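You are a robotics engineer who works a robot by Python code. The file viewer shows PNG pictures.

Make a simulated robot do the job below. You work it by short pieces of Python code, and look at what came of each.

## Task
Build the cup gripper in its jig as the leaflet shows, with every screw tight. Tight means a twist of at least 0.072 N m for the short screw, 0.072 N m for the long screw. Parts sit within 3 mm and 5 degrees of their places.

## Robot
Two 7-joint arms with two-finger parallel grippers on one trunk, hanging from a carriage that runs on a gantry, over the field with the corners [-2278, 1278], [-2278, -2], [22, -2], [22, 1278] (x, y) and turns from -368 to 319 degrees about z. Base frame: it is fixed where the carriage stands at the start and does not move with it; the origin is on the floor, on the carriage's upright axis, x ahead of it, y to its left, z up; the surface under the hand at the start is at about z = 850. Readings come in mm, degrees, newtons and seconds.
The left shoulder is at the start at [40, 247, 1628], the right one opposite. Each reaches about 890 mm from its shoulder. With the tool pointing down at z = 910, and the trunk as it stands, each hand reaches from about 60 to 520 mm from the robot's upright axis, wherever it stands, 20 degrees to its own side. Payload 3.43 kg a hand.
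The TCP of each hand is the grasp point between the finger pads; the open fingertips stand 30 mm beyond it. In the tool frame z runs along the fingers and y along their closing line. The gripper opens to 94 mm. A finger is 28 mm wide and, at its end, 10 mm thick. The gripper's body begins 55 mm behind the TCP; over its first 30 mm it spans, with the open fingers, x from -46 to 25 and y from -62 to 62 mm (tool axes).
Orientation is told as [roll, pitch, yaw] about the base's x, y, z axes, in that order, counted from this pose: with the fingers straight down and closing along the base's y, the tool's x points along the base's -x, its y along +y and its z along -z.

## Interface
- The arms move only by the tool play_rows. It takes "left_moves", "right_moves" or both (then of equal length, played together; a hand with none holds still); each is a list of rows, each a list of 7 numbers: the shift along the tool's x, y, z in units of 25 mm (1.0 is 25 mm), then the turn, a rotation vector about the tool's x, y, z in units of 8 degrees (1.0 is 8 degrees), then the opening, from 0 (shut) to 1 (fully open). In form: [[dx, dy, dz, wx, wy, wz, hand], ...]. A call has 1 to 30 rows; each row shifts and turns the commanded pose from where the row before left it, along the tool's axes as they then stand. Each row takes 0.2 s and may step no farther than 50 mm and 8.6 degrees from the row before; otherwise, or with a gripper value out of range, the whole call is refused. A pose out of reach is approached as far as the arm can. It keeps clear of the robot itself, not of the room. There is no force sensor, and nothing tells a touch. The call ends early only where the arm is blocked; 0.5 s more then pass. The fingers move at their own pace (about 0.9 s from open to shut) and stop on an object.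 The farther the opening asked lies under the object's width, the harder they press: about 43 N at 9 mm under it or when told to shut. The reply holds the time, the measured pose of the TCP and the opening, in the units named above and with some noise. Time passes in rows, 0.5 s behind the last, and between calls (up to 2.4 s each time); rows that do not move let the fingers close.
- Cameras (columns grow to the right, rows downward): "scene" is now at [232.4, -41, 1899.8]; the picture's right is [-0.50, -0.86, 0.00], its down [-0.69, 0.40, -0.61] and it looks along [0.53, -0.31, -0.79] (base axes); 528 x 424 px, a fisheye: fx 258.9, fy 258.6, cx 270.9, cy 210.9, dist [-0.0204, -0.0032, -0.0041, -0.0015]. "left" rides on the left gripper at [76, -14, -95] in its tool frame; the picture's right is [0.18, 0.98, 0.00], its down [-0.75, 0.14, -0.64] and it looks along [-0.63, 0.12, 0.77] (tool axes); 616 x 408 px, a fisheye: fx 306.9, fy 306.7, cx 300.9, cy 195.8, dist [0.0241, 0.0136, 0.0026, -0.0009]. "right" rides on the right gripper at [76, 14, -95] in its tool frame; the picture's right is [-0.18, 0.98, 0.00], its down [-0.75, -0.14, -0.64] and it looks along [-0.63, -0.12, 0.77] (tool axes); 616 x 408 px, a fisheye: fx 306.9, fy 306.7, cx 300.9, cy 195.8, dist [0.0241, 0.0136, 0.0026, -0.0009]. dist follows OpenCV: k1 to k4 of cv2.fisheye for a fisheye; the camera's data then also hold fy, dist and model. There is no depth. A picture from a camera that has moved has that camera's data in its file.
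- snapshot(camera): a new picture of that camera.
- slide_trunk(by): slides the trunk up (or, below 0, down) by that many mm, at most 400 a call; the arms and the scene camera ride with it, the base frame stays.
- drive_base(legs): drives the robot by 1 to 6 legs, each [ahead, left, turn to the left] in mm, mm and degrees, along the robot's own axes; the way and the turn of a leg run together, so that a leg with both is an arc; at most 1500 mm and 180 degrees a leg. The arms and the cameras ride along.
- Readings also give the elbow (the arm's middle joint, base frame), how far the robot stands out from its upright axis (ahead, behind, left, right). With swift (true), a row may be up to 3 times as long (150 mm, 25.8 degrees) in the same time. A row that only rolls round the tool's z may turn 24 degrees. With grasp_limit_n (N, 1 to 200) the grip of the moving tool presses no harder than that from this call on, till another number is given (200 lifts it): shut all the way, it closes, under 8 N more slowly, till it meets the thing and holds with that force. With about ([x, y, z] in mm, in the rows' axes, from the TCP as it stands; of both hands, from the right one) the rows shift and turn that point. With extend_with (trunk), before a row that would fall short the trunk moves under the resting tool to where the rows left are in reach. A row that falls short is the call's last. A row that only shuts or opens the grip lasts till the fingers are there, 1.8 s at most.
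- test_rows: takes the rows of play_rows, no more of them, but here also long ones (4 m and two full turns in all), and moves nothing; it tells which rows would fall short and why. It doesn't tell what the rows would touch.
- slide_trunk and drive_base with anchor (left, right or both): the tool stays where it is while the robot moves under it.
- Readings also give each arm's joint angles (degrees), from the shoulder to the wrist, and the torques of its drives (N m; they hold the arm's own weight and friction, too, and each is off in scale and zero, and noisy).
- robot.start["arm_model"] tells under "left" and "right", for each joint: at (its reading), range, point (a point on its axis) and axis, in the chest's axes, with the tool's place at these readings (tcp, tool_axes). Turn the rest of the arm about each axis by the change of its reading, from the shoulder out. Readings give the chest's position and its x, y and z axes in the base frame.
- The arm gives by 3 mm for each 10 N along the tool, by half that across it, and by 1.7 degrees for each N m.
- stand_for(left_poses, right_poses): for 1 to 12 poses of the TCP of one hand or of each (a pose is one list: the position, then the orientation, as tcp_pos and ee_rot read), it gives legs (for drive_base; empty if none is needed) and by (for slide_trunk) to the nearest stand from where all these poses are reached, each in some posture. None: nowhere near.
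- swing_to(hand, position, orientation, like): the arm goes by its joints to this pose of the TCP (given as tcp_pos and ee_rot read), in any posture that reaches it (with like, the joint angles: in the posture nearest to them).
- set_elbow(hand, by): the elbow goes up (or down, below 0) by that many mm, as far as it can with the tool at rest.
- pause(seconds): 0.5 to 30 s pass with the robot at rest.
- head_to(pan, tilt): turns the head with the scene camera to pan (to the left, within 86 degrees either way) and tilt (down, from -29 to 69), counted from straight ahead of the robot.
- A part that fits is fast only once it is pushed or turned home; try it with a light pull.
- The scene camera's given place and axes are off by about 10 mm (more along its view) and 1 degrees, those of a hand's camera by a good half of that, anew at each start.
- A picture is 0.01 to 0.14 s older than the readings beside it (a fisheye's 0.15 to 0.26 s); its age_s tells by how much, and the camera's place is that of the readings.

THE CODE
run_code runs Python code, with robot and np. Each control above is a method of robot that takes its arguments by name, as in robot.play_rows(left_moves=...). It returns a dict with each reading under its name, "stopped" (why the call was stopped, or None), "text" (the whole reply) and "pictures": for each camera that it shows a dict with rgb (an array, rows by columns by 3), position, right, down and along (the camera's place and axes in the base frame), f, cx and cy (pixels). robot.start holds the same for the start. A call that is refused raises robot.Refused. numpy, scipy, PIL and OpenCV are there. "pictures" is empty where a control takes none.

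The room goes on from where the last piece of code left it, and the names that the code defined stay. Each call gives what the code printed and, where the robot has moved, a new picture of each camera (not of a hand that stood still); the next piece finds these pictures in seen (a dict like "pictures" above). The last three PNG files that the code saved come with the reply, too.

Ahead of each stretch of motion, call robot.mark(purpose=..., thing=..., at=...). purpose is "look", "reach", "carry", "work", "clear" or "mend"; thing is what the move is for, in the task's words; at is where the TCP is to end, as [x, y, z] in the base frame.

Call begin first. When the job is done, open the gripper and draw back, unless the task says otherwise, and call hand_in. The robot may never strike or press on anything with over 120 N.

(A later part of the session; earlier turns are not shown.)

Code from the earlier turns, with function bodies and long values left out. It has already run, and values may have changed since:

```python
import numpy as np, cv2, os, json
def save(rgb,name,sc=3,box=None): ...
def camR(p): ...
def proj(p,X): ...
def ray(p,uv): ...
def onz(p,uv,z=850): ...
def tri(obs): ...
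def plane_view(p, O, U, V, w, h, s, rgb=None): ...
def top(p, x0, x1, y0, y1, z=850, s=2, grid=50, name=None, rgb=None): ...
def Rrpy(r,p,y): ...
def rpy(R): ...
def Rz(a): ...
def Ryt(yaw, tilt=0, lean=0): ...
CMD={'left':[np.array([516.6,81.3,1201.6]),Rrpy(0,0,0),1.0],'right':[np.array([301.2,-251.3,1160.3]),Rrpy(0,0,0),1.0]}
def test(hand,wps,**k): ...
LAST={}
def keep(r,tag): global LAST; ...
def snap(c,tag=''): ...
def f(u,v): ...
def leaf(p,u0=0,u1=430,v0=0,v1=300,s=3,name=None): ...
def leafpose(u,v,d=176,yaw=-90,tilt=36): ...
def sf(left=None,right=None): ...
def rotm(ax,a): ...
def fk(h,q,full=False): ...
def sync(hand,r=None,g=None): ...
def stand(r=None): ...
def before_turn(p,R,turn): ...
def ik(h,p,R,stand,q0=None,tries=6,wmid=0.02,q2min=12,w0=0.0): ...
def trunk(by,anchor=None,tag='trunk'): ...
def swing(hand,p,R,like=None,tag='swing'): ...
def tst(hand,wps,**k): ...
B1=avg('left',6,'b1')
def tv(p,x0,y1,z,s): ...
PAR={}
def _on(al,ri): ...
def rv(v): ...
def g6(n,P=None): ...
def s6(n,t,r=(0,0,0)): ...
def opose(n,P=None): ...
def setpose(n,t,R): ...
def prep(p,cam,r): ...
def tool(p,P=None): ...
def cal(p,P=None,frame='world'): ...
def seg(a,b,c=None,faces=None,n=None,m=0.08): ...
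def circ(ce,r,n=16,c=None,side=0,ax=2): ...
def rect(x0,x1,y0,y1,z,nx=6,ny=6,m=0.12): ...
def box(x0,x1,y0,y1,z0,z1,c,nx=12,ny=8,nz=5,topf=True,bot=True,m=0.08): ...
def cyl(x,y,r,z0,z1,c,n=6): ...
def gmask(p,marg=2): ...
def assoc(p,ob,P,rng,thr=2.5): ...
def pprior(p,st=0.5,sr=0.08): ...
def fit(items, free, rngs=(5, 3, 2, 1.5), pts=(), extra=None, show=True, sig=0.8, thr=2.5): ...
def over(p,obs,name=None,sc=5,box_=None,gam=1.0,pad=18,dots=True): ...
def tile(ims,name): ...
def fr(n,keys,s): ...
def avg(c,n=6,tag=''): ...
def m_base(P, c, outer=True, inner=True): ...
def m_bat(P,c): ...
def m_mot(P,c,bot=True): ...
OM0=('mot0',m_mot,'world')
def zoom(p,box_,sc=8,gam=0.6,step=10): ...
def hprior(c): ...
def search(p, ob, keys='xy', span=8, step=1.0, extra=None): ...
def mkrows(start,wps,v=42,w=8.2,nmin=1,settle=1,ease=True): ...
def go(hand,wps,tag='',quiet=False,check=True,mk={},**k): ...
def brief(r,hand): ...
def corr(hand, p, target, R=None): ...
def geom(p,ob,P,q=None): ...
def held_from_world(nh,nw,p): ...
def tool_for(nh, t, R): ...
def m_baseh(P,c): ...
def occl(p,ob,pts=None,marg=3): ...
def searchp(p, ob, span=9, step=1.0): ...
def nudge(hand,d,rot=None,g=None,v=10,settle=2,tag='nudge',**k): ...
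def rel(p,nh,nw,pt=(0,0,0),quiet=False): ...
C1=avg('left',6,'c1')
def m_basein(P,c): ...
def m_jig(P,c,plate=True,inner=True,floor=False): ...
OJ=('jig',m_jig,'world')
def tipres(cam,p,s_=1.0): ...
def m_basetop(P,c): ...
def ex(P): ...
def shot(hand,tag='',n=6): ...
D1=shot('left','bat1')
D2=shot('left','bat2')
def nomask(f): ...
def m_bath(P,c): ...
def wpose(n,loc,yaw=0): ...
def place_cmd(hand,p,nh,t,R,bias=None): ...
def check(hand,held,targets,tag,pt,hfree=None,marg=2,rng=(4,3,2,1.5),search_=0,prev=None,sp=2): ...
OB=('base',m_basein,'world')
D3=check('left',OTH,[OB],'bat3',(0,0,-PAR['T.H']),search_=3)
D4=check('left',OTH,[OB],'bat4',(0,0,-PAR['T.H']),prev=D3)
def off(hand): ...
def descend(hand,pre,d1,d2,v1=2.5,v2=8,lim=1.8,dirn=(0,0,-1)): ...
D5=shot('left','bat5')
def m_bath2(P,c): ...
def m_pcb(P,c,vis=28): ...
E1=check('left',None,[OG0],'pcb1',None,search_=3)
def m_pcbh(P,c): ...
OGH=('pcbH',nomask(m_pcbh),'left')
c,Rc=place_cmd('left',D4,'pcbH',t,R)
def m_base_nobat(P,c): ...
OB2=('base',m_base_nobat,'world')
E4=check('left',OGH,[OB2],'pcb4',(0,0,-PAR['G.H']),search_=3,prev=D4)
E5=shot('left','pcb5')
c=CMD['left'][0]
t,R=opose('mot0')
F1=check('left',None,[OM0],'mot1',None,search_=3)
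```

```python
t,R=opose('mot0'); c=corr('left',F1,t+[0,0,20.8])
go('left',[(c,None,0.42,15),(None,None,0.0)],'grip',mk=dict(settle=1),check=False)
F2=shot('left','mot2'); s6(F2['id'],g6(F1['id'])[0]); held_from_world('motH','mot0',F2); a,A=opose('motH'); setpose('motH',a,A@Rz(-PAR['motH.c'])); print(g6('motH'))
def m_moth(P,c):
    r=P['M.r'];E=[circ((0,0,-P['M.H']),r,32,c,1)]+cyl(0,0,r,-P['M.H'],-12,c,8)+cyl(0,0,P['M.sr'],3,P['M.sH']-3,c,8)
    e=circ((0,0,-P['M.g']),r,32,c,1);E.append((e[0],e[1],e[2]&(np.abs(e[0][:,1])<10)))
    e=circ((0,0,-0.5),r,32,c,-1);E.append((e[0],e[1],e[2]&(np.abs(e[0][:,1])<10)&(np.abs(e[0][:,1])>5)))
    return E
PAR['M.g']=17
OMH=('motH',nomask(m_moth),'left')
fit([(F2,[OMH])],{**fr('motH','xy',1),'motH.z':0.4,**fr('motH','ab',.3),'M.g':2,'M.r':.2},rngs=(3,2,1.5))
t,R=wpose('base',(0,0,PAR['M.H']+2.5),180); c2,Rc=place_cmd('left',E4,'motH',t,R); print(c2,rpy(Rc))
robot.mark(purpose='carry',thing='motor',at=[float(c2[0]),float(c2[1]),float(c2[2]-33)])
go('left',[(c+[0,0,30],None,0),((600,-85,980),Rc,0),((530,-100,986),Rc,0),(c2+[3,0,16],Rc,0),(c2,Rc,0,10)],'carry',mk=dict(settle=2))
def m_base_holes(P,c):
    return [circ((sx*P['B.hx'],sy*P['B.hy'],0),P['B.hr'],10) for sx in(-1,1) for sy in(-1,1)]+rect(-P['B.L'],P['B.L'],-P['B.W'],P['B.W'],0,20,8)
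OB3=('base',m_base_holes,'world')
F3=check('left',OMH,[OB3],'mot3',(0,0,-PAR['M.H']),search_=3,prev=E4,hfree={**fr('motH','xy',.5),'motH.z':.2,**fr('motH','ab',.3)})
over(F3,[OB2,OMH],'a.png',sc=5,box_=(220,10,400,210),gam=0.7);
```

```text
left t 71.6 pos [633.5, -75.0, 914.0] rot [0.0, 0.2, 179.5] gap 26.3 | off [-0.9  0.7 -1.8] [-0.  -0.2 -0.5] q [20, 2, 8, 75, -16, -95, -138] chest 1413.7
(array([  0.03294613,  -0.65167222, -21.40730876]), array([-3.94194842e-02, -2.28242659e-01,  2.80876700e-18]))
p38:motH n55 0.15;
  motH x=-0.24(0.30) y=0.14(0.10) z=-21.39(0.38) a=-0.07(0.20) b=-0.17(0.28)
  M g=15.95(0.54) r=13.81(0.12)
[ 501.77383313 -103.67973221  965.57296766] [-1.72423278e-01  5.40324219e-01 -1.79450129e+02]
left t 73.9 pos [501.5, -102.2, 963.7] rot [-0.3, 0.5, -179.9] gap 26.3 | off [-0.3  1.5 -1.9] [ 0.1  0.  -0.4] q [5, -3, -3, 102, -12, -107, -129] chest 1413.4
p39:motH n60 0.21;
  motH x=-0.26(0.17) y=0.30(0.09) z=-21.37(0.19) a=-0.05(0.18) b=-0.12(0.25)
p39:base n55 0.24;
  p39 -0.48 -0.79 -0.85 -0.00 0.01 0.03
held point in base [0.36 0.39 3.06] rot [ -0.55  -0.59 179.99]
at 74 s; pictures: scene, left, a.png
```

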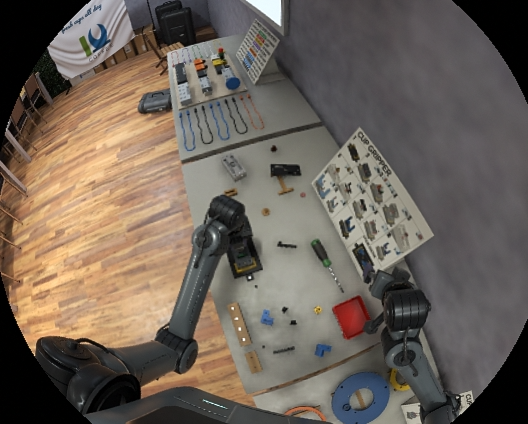

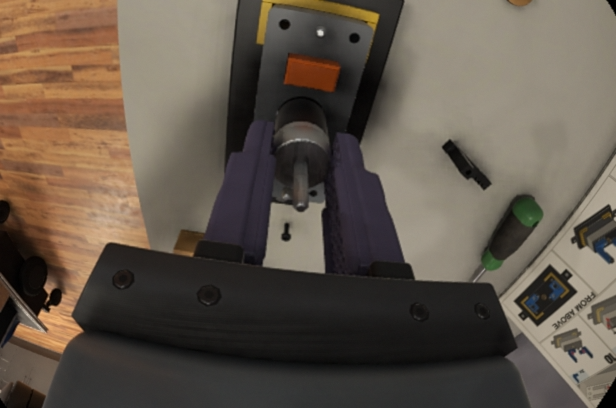

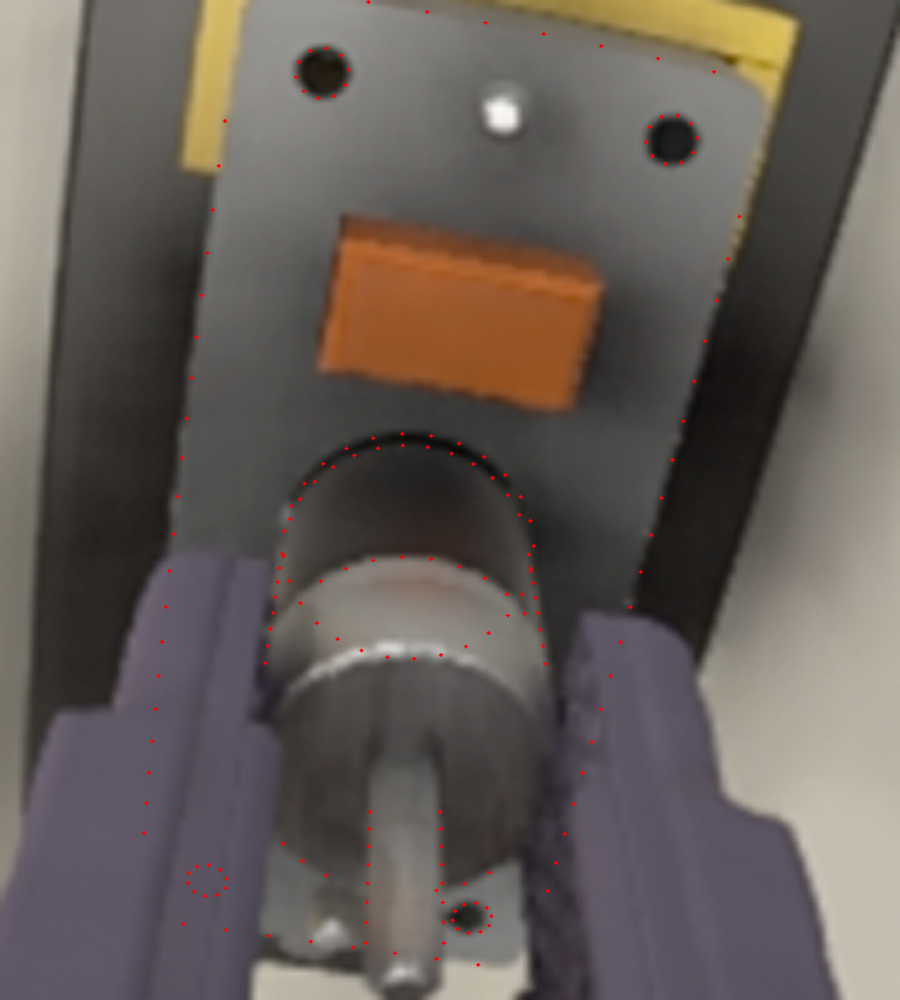

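```python
ok=descend('left',(-0.3,-0.35,0),6.5,30)
F4=shot('left','mot4'); s6(F4['id'],g6(F3['id'])[0]); occl(F4,OMH)
fit([(F4,[OB3])],pprior(F4,1,.08),rngs=(3,2,1.5)); rel(F4,'motH','base',(0,0,-PAR['M.H'])); print('tips above base',tool(F4)[0][2]-PAR['F.z']-PAR['base.z'])
```

```text
left t 75.0 pos [501.2, -103.3, 957.5] rot [-0.3, 0.5, -179.9] gap 26.3 | off [-0.3  0.7 -1.6] [ 0.1  0.  -0.4] q [5, -3, -3, 101, -13, -106, -129] chest 1413.4
  tau [11.82, -1.61, -1.63, 9.33, 0.11, 0.19, -0.02]
left t 76.2 pos [501.2, -102.2, 929.5] rot [-0.3, 0.4, -179.9] gap 26.3 | off [-0.3  1.8  0.4] [ 0.1  0.1 -0.4] q [4, -2, -4, 97, -13, -102, -128] chest 1413.6
  tau [10.98, -1.73, -1.44, 6.72, 0.11, 0.58, -0.06] lag 2.3
p40:base n61 0.31;
  p40 -0.58 -0.97 -0.01 -0.00 0.02 0.04
held point in base [ -0.45  -0.18 -30.11] rot [ -0.45  -0.5  179.94]
tips above base 5.653020057200251
at 76 s; pictures: scene, left
```

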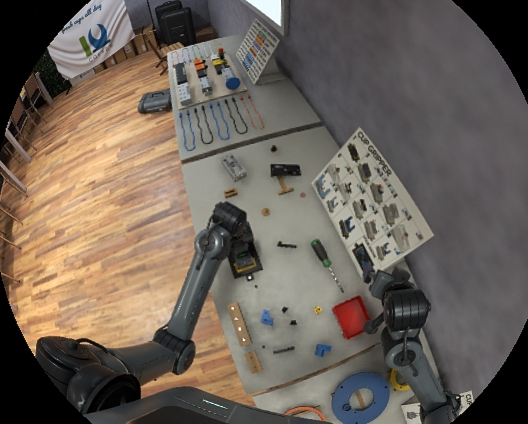

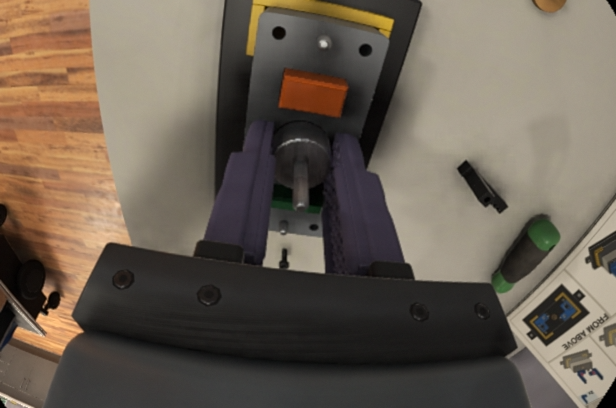

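```python
a=top(cal(D1),780,940,-240,-110,z=880,s=5,grid=20); b=top(cal(B1),780,940,-240,-110,z=880,s=5,grid=20)
tile([a,b],'a.png')
tile([zoom(D1,(465,45,616,190),6,0.9),zoom(E1,(355,0,500,75),6,.9)],'b.png')
```

```text
at 76 s; pictures: a.png, b.png
```

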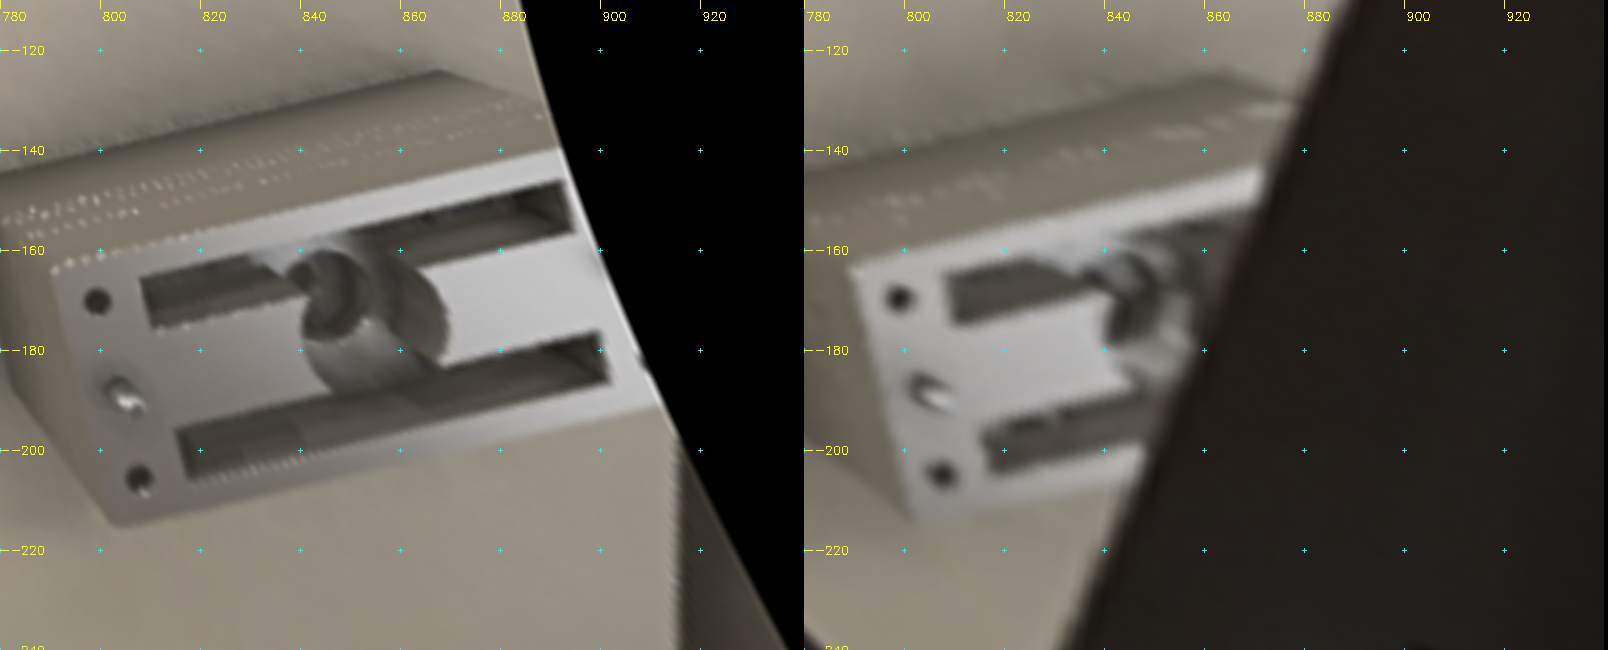

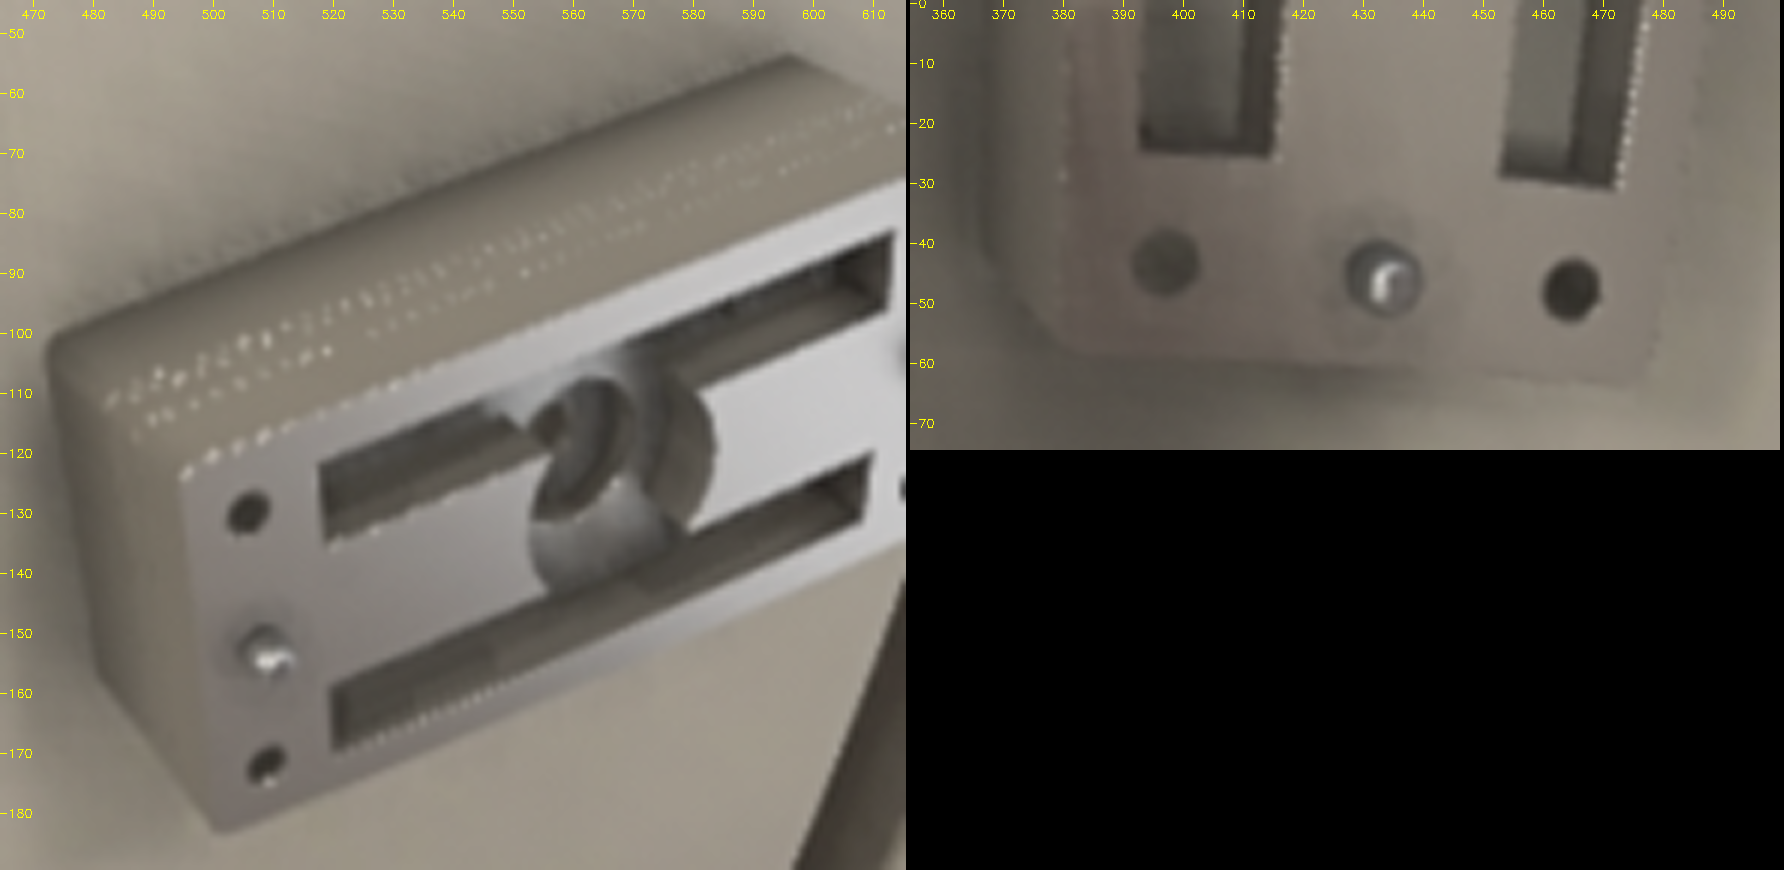

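```python
PAR.update({'H.H':32,'H.sx':43.5,'H.y0':10.3,'H.y1':21,'H.r':14.3,'H.hr':2.7,'H.d':9,'H.br':8.5})
def m_hou(P,c,outer=True,slots=True,bot=True):
    E=[circ((sx*52,sy*18,0),P['H.hr'],10) for sx in(-1,1) for sy in(-1,1)]
    if outer: E+=box(-60,60,-27,27,-P['H.H'],0,c,nx=20,ny=10,nz=0,bot=bot)
    if slots:
        X,a,b=P['H.sx'],P['H.y0'],P['H.y1']
        for u in(-1,1):
            E.append(seg((-X,u*b,0),(X,u*b,0),n=16))
            for s in(-1,1): E+=[seg((s*12,u*a,0),(s*X,u*a,0),n=7),seg((s*X,u*a,0),(s*X,u*b,0),n=3,m=.25)]
        e=circ((0,0,0),P['H.r'],32);E.append((e[0],e[1],np.abs(e[0][:,1])<9))
    return E
s6('hou0',(854.3,-176,880),(0,0,13.3));OH0=('hou0',m_hou,'world')
fit([(p,[OH0]) for p in(B1,D1,D2)],{**fr('hou0','xyzc',2)},rngs=(3,2),show=False)
fit([(p,[OH0]) for p in(B1,D1,D2)],{**fr('hou0','xyzc',2),**fr('H','H sx y0 y1 r hr',1)},rngs=(2,1.5))
c=CMD['left'][0]
robot.mark(purpose='clear',thing='motor',at=[503,-104,985])
go('left',[(c+[0,0,2.5],None,0),(None,None,0.48)],mk=dict(settle=0),check=False,quiet=True)
t,R=opose('hou0')
robot.mark(purpose='reach',thing='housing',at=[float(t[0]),float(t[1]),891])
go('left',[(c+[0,0,48],None,0.6),((580,-118,988),None,0.8),((725,-150,985),Ryt(-167),0.85)],mk=dict(settle=0))
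def turn(by,anchor=None):
    r=robot.drive_base(legs=[[0,0,by]],anchor=anchor) if anchor else robot.drive_base(legs=[[0,0,by]])
    keep(r,'drive'); print('stand',np.round(stand(),1),r['stopped'],r.get('cut short'))
    for h in('left','right'):
        if anchor not in(h,'both'): sync(h)
    return r
r=turn(-43,'left'); brief(r,'left'); print(r['left_elbow'],r['right_tcp_pos'])
```

```text
p16:hou0 n106 0.19; p27:hou0 n176 0.22; p28:hou0 n140 0.26;
  hou0 x=853.63(0.27) y=-175.30(0.23) z=880.79(0.28) c=12.93(0.11)
  H H=33.36(0.22) sx=43.15(0.20) y0=10.03(0.13) y1=20.81(0.13) r=14.44(0.18) hr=2.43(0.12)
left t 80.0 pos [726.1, -151.0, 983.2] rot [0.2, -0.1, -167.3] gap 79.8 | off [ 1.1 -1.  -1.8] [-0.2  0.1 -0.3] q [45, 3, 4, 46, -9, -92, -127] chest 1413.4
stand [  20.5    1.5  -78.5 1413.9] None None
left t 86.5 pos [724.7, -153.0, 983.9] rot [0.2, 0.1, -167.6] gap 79.8 | off [-0.3 -3.  -1.1] [-0.2 -0.1 -0.6] q [10, 14, 60, 90, -6, -107, -144] chest 1413.9
[387.6, -36.8, 1097.3] [-111.8, -432.8, 1110.5]
at 87 s; pictures: scene, right, left
```

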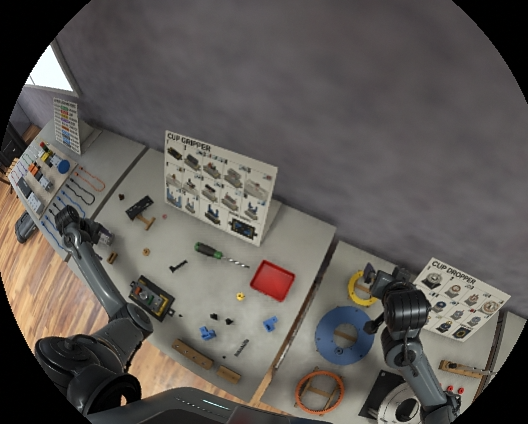

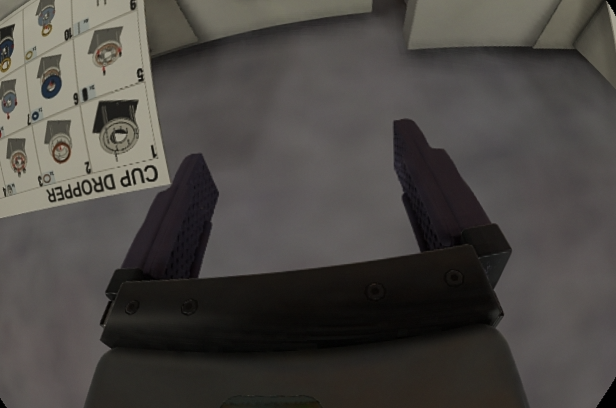

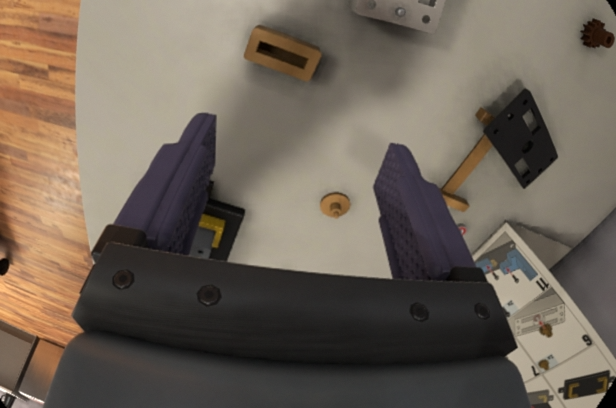

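```python
G0=shot('left','h0'); sync('left')
t,R=opose('hou0'); yaw=PAR['hou0.c']-180
go('left',[(t+[0,0,80],Ryt(yaw),0.8)],mk=dict(settle=0))
r=trunk(-38); 
G1=check('left',None,[OH0],'hou1',None,search_=5,sp=3); print(tool(G1)[0]-t,rpy(tool(G1)[1]),LAST['left_joint angles'])
over(G1,[OH0],'a.png',sc=4,pad=12);
```

```text
left t 88.0 pos [853.1, -176.0, 960.2] rot [0.1, -0.1, -167.2] gap 74.7 | off [-0.5 -0.7 -0.6] [-0.1  0.1 -0.1] q [23, 36, 54, 47, -8, -90, -143] chest 1413.9
p42:hou0 n190 0.25;
  p42 2.07 -0.31 0.91 -0.00 -0.02 -0.07
[-0.12125323 -0.25822942 42.6467211 ] [-1.43732787e-02 -8.40044769e-02 -1.67334422e+02] [23.3, 36.2, 53.9, 47.3, -5.9, -89.5, -144.4]
at 89 s; pictures: scene, right, left, a.png
```

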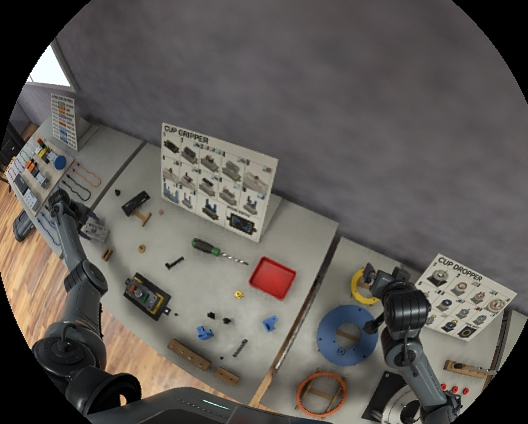

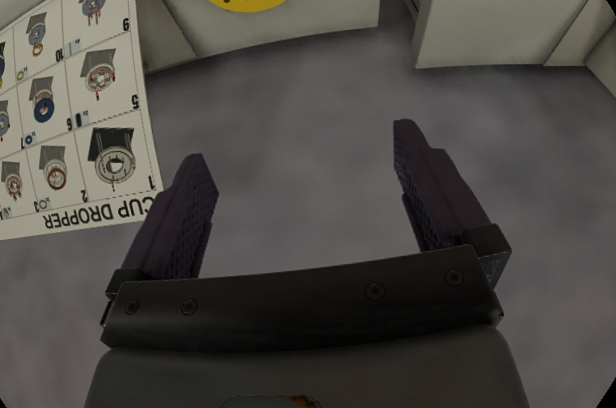

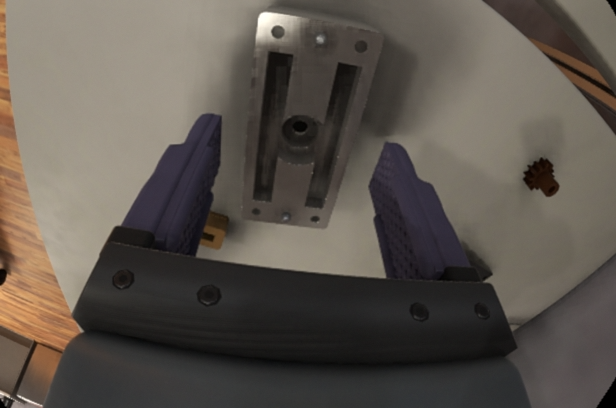

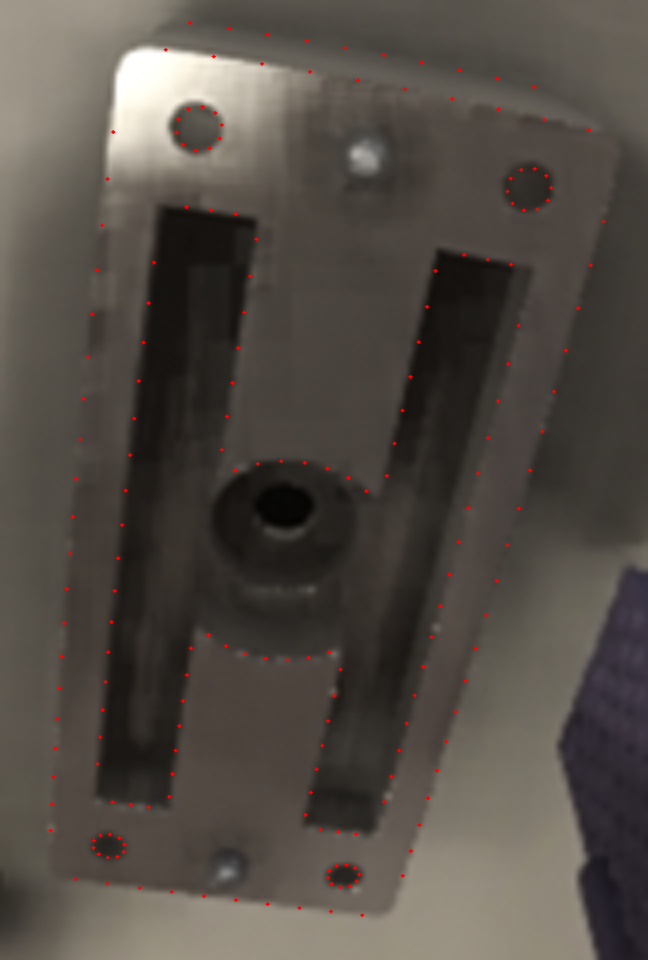

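```python
t,R=opose('hou0'); c=corr('left',G1,t+[0,0,11])
go('left',[(c,Ryt(yaw+0.2),0.7,20),(None,None,0.0)],'grip',mk=dict(settle=1))
G2=shot('left','hou2'); s6(G2['id'],g6(G1['id'])[0]); held_from_world('houH','hou0',G2); print(g6('houH'))
OHH=('houH',nomask(lambda P,c:m_hou(P,c)),'left')
fit([(G2,[OHH]),(G1,[OH0]),(D1,[OH0])],{**fr('houH','xyzabc',2),**fr('H','H sx y0 y1 r hr',1),**{G1['id']+'.'+k:1 for k in 'xyz'},**fr('hou0','xyzc',1)},rngs=(3,2,1.5))
over(G2,[OHH],'a.png',sc=3,pad=12);
t,R=wpose('base',(0,0,PAR['H.H']+50),0); tt,RT=tool_for('houH',t,R); print(tt,rpy(RT))
for st in [(21,1,-78.5,1450),(21,1,-78.5,1480),(21,1,-60,1440),(21,1,-45,1440)]:
    print(st,[ (ik('left',p,Ryt(-180),st,q0=LAST['left_joint angles'],tries=1,q2min=-5)[0].round(0).tolist()) for p in (tt,tt-[0,0,50])])
```

```text
left t 91.2 pos [853.1, -175.7, 891.9] rot [-0.2, -0.2, -166.8] gap 53.9 | off [ 1.1 -1.6  1.5] [0.1 0.2 0.1] q [24, 38, 53, 40, -6, -84, -144] chest 1377.7
(array([-5.82692778e-04, -1.17178850e+00, -1.21498706e+01]), array([-1.44524192e-01, -1.97409470e-01,  1.79661124e+02]))
p43:houH n190 0.22; p42:hou0 n190 0.18; p27:hou0 n176 0.06;
  houH x=-0.47(0.10) y=0.06(0.05) z=-11.17(0.19) a=-0.24(0.35) b=-0.05(0.16) c=179.93(0.08)
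  H H=32.96(0.29) sx=42.99(0.09) y0=9.92(0.05) y1=20.80(0.06) r=14.45(0.10) hr=2.69(0.05)
  p42 1.77 -0.18 1.28
  hou0 x=853.40(0.28) y=-175.11(0.25) z=881.28(0.32) c=13.15(0.07)
[ 500.24169018 -103.85657883  988.61145431] [-2.35440399e-01 -5.45182526e-02 -1.79769503e+02]
(21, 1, -78.5, 1450) [[45.0, -13.0, 125.0, 120.0, -84.0, -115.0, -143.0], [31.0, -13.0, 110.0, 106.0, -84.0, -115.0, -126.0]]
(21, 1, -78.5, 1480) [[38.0, -13.0, 119.0, 112.0, -84.0, -115.0, -135.0], [-5.0, -13.0, 68.0, 106.0, -84.0, -90.0, -86.0]]
(21, 1, -60, 1440) [[-13.0, 1.0, 15.0, 119.0, 14.0, -107.0, -148.0], [-13.0, -3.0, 18.0, 112.0, 9.0, -99.0, -147.0]]
(21, 1, -45, 1440) [[-2.0, 2.0, 0.0, 109.0, 6.0, -107.0, -141.0], [-3.0, -0.0, 3.0, 103.0, -1.0, -99.0, -137.0]]
at 91 s; pictures: scene, left, a.png
```

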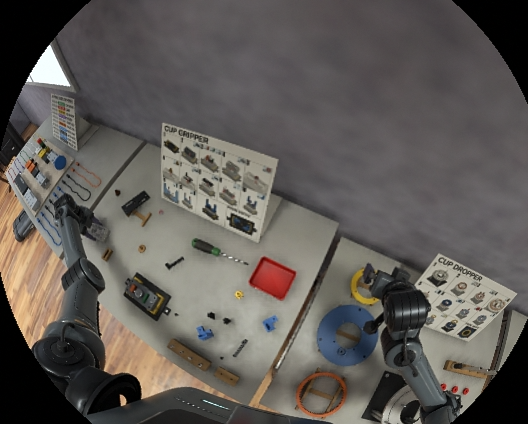

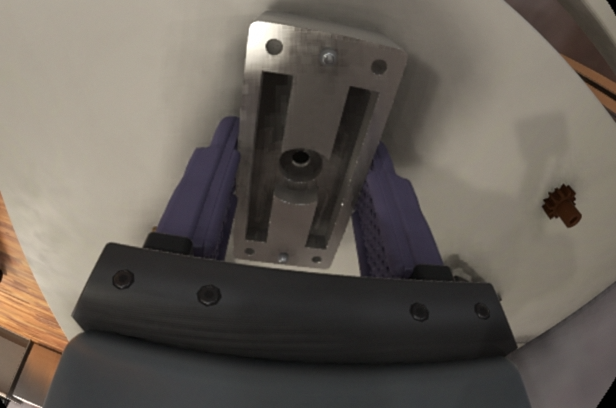

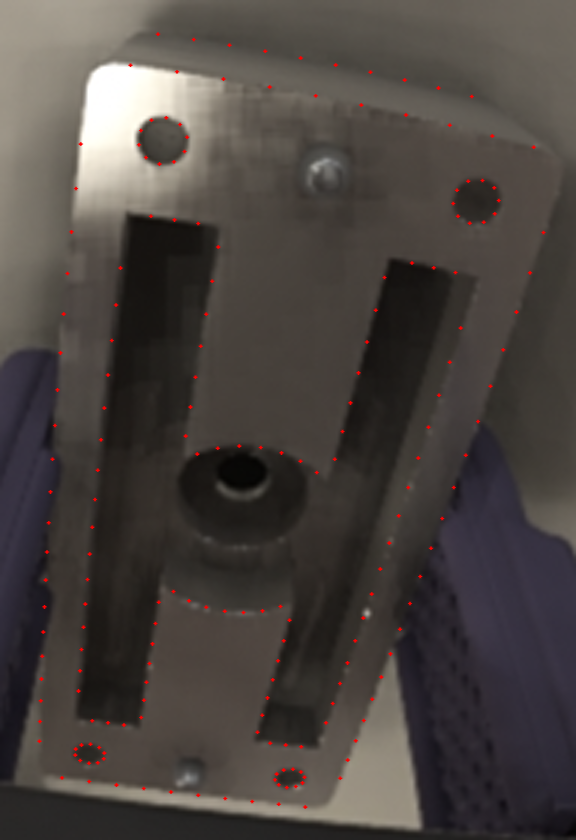

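```python
robot.mark(purpose='carry',thing='housing',at=[501,-104,938])
r=trunk(75); brief(r,'left')
print(tst('left',[((700,-150,990),Ryt(-175),0),((501,-104,990),Ryt(-180),0),((501,-104,935),Ryt(-180),0)]))
```

```text
left t 92.7 pos [852.5, -173.2, 963.9] rot [-0.2, -0.1, -166.8] gap 53.9 | off [0. 0. 0.] [0. 0. 0.] q [24, 37, 53, 40, -5, -84, -144] chest 1449.4
(14, 'every row is in reach')
at 93 s; pictures: scene, right, left
```

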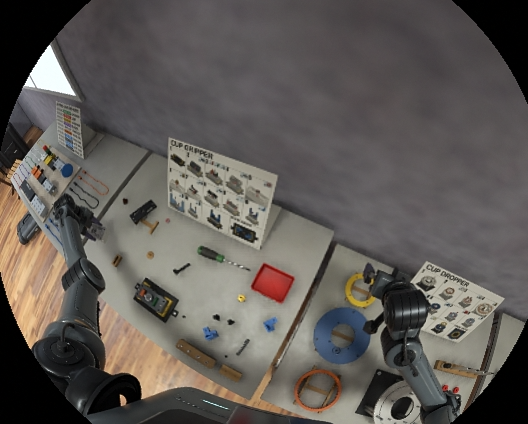

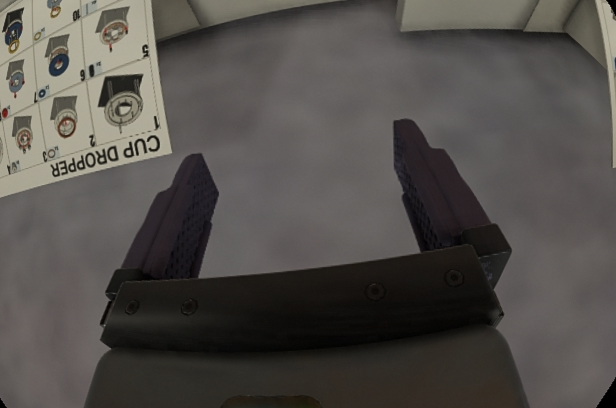

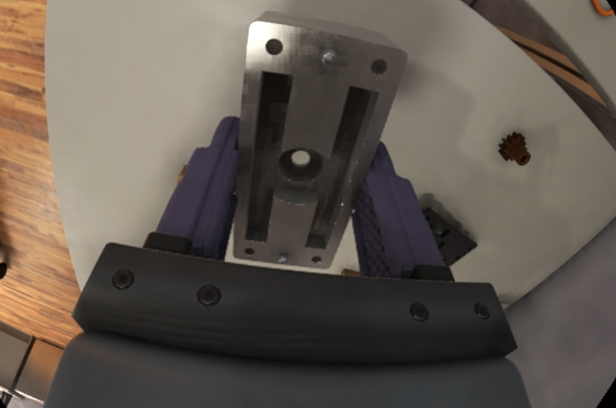

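```python
go('left',[((760,-172,990),Ryt(-172),0),((600,-172,993),Ryt(-180),0),((506,-168,993),Ryt(-180),0)],'carry',mk=dict(settle=2))
G3=check('left',OHH,[OB3],'hou3',(0,0,-32),search_=5,sp=3,hfree={**fr('houH','xyz',.5),**fr('houH','abc',.3)})
over(G3,[OB3,OJ],'a.png',sc=5,box_=(100,0,290,200),gam=0.7);
```

```text
left t 96.1 pos [506.9, -169.1, 994.2] rot [0.0, -0.1, 180.1] gap 53.9 | off [ 0.9 -1.1  1.2] [-0.   0.1  0.1] q [-9, -13, 45, 121, -10, -106, -138] chest 1450.7
p44:houH n189 0.17;
  houH x=-0.62(0.07) y=0.06(0.05) z=-11.05(0.14) a=-0.20(0.23) b=-0.18(0.12) c=179.93(0.07)
p44:base n47 0.16;
  p44 -2.22 -0.87 -1.11 -0.00 -0.00 0.03
held point in base [  3.05 -66.85  56.21] rot [-0.24 -0.11 -0.12]
at 96 s; pictures: scene, left, a.png
```

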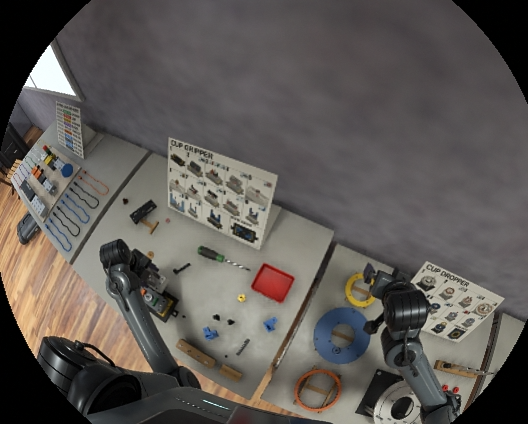

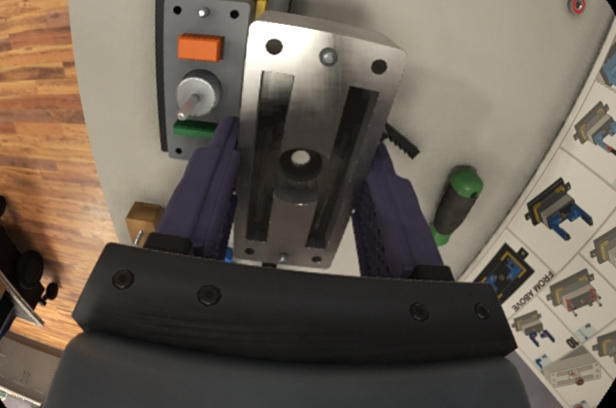

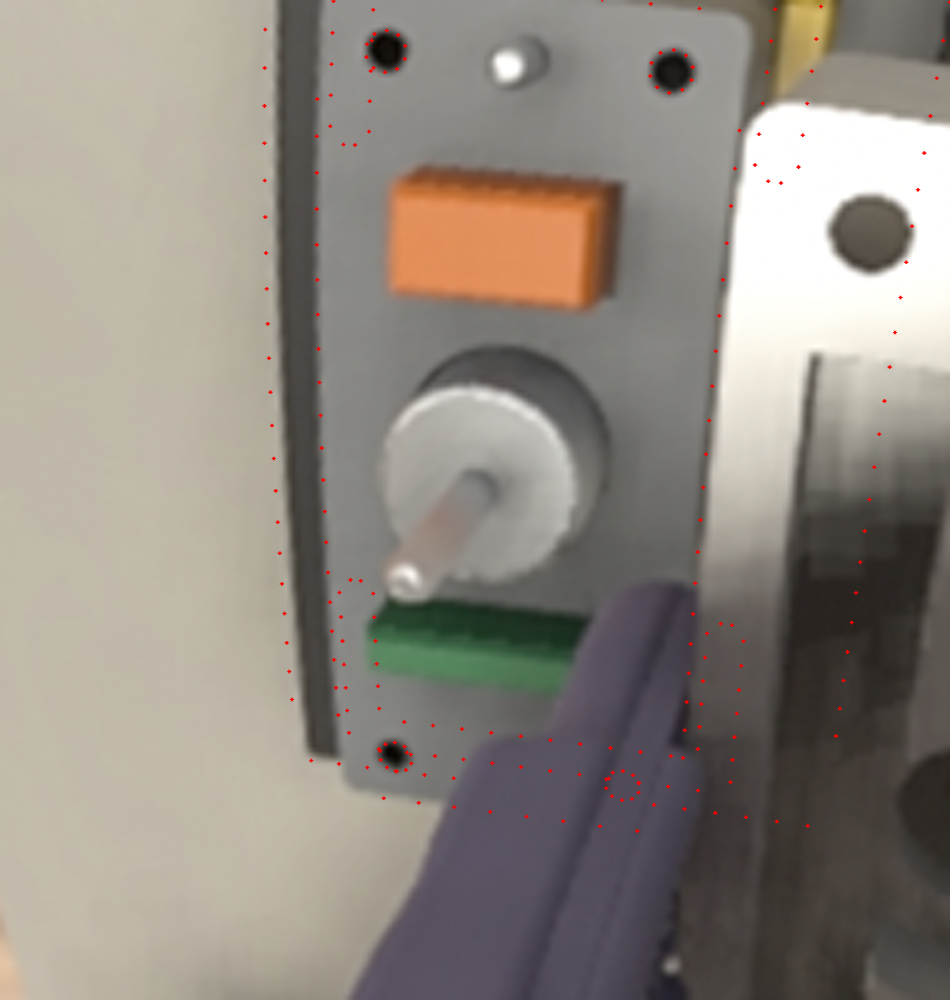

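```python
def masked(p,obs,marg=2):
    q=dict(p); q['mask']=(p['mask'] if 'mask' in p else gmask(p)).copy()
    for ob in obs: occl(q,ob,marg=marg)
    return q
def solid(x0,x1,y0,y1,z0,z1): return lambda P,c:box(x0,x1,y0,y1,z0,z1,None,m=0)
OBS=('base',solid(-60,60,-27,27,-34,0),'world')
def m_plate(P,c):
    E=[];L,W=P['J.L'],P['J.W'];T=P['J.T'];Z=P['J.Z']
    for s in(-1,1):
        z=-T if s*c[1]>W else Z; E.append(seg((-L,s*W,z),(L,s*W,z),n=24))
        z=-T if s*c[0]>L else Z
        for u in(-1,1): E.append(seg((s*L,u*16,z),(s*L,u*W,z),n=6))
        E.append(seg((s*P['J.oL'],-P['J.oW'],P['J.H']),(s*P['J.oL'],P['J.oW'],P['J.H']),n=12))
        for u in(-1,1): E.append(seg((s*P['J.e'],u*P['J.oW'],P['J.H']),(s*P['J.oL'],u*P['J.oW'],P['J.H']),n=7))
    return E
OP=('jig',m_plate,'world')
PAR.update({'jig.x':PAR['base.x'],'jig.y':PAR['base.y'],'jig.z':PAR['base.z']-34,'J.H':10,'J.Z':-2,'J.T':11})
C1['mask']=gmask(C1)
ps=[C1,D3,D4,D5,E4,F3,F4,G3]
its=[(masked(p,[OBS]),[OP]) for p in ps]
fit(its,{**fr('jig','xyc',1),**fr('J','L W Z oL oW H',1.5)},rngs=(3,2,1.5))
t,R=wpose('base',(0,0,32+47),0); c,Rc=place_cmd('left',G3,'houH',t,R); print(c,rpy(Rc))
go('left',[(c+[0,-4,5],Rc,0),(c,Rc,0,8)],mk=dict(settle=2))
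G4=shot('left','hou4'); s6(G4['id'],g6(G3['id'])[0]); occl(G4,OHH)
fit([(masked(G4,[OBS]),[OP])],pprior(G4,1,.08),rngs=(3,2,1.5)); rel(G4,'houH','base',(0,0,-32))
over(G4,[OP,OB3],'a.png',sc=4,box_=(190,0,450,230),gam=0.7);
```

```text
p26:jig n61 0.30; p29:jig n57 0.36; p30:jig n58 0.32; p31:jig n57 0.14; p35:jig n35 0.22; p39:jig n46 0.18; p40:jig n45 0.19; p44:jig n25 0.18;
  jig x=500.48(0.40) y=-103.64(0.05) c=0.09(0.06)
  J L=79.90(0.41) W=49.93(0.17) Z=-4.16(0.56) oL=66.61(0.42) oW=33.70(0.13) H=9.72(0.62)
[ 502.84442165 -101.33968169  983.79219039] [-2.38806781e-01 -1.06701859e-01 -1.79881198e+02]
left t 98.0 pos [501.9, -100.2, 984.8] rot [0.0, -0.1, 180.1] gap 53.9 | off [-0.9  1.1  1. ] [-0.2 -0.  -0. ] q [-19, -13, 43, 125, 15, -103, -161] chest 1450.6
p45:jig n23 0.15;
  p45 -0.98 -0.58 -0.67 -0.01 0.01 0.01
held point in base [ 0.44  1.52 46.71] rot [-0.18 -0.12 -0.17]
at 98 s; pictures: scene, left, a.png
```

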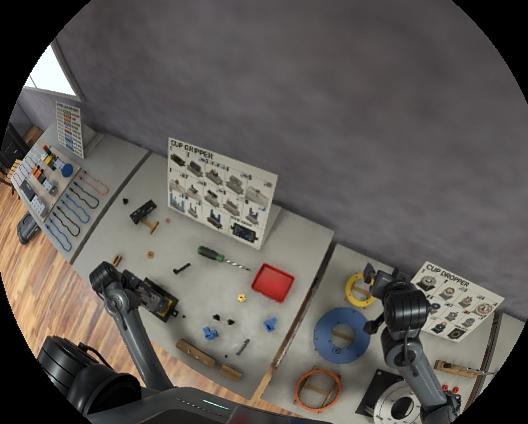

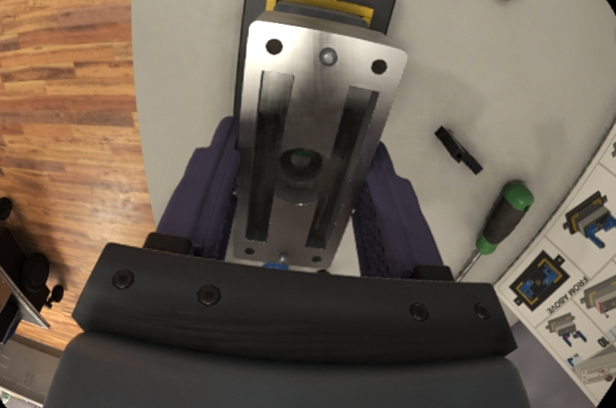

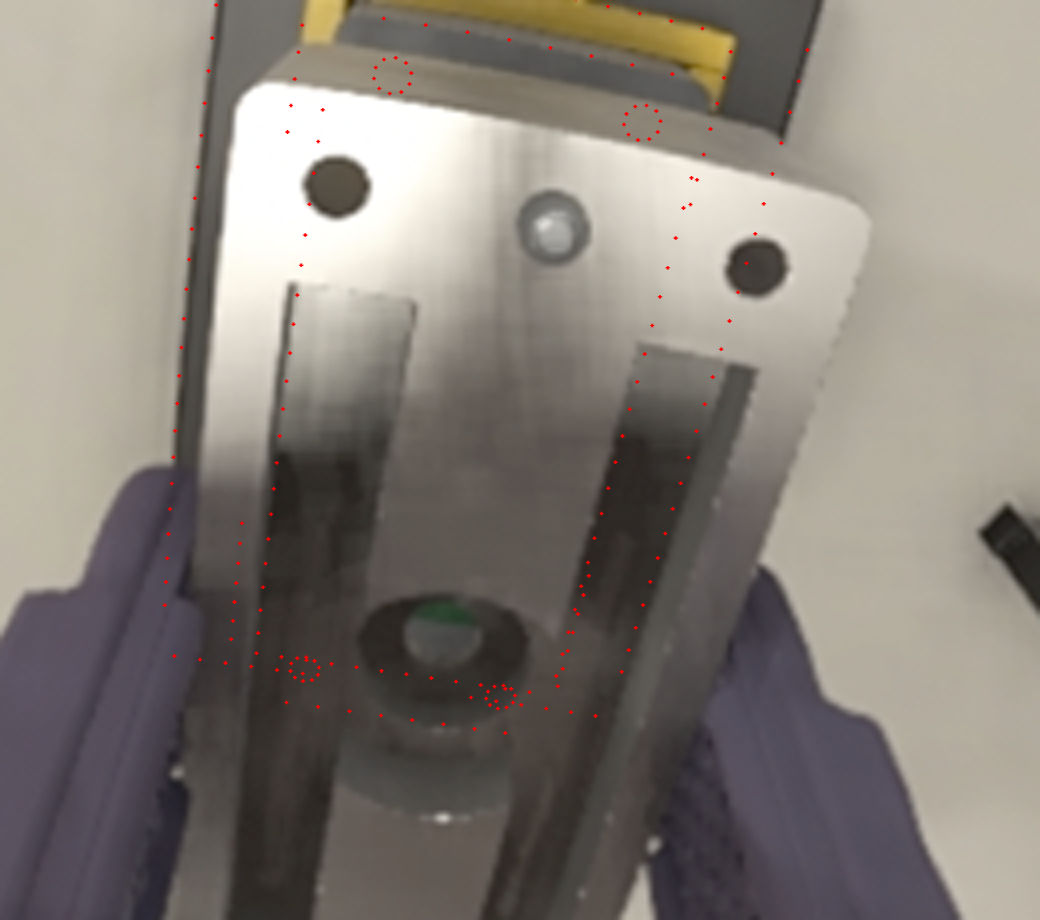

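```python
def m_basebot(P,c): return box(-60,60,-27,27,-34,0,c,nx=20,ny=10,nz=4)
tile([over(D1,[('base',m_basebot,'world'),OP],sc=7,box_=(0,20,190,200),gam=0.55)],'a.png')
```

```text
at 98 s; pictures: a.png
```

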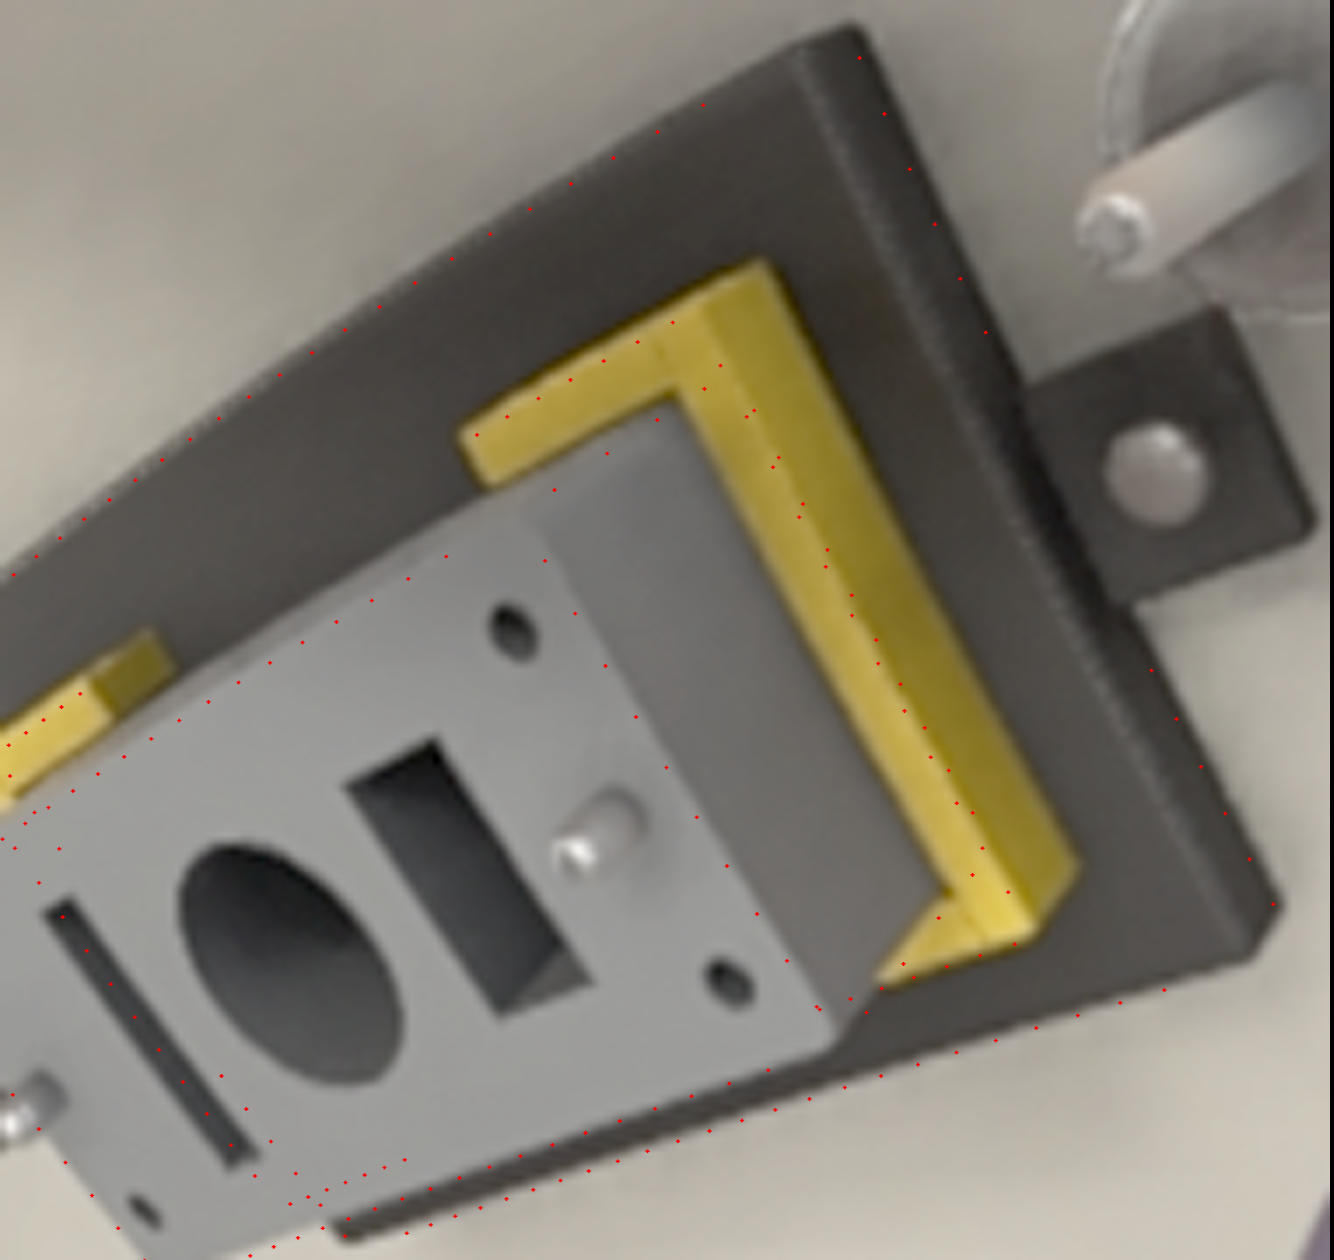

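```python
def m_base_end(P,c): return [seg((60,-24,0),(60,24,0),n=12),seg((40,27,0),(57,27,0),n=4),seg((40,-27,0),(57,-27,0),n=4)]
c=CMD['left'][0]
go('left',[(c+[-0.5,-1.5,-2],rv((0.15,0.1,0.15))@CMD['left'][1],None),(c+[-0.5,-1.5,-16],None,None,7)],mk=dict(settle=2),check=False)
G5=shot('left','hou5'); s6(G5['id'],g6(G4['id'])[0]); occl(G5,OHH,marg=2)
fit([(masked(G5,[OBS]),[OP]),(G5,[('base',m_base_end,'world')])],pprior(G5,1,.08),rngs=(3,2,1.5)); rel(G5,'houH','base',(0,0,-32))
over(G5,[OP,OB3],'a.png',sc=4,box_=(190,0,450,230),gam=0.7);
```

```text
left t 99.0 pos [501.5, -101.9, 969.3] rot [-0.5, -0.3, -179.6] gap 53.9 | off [-0.8  0.9  1.5] [0.1 0.1 0.1] q [-19, -13, 42, 123, 17, -101, -161] chest 1450.5
p46:jig n23 0.17; p46:base n13 0.15;
  p46 -0.87 -1.61 -0.86 -0.02 0.01 0.01
held point in base [-0.33 -0.67 31.02] rot [0.25 0.13 0.21]
at 99 s; pictures: scene, left, a.png
```

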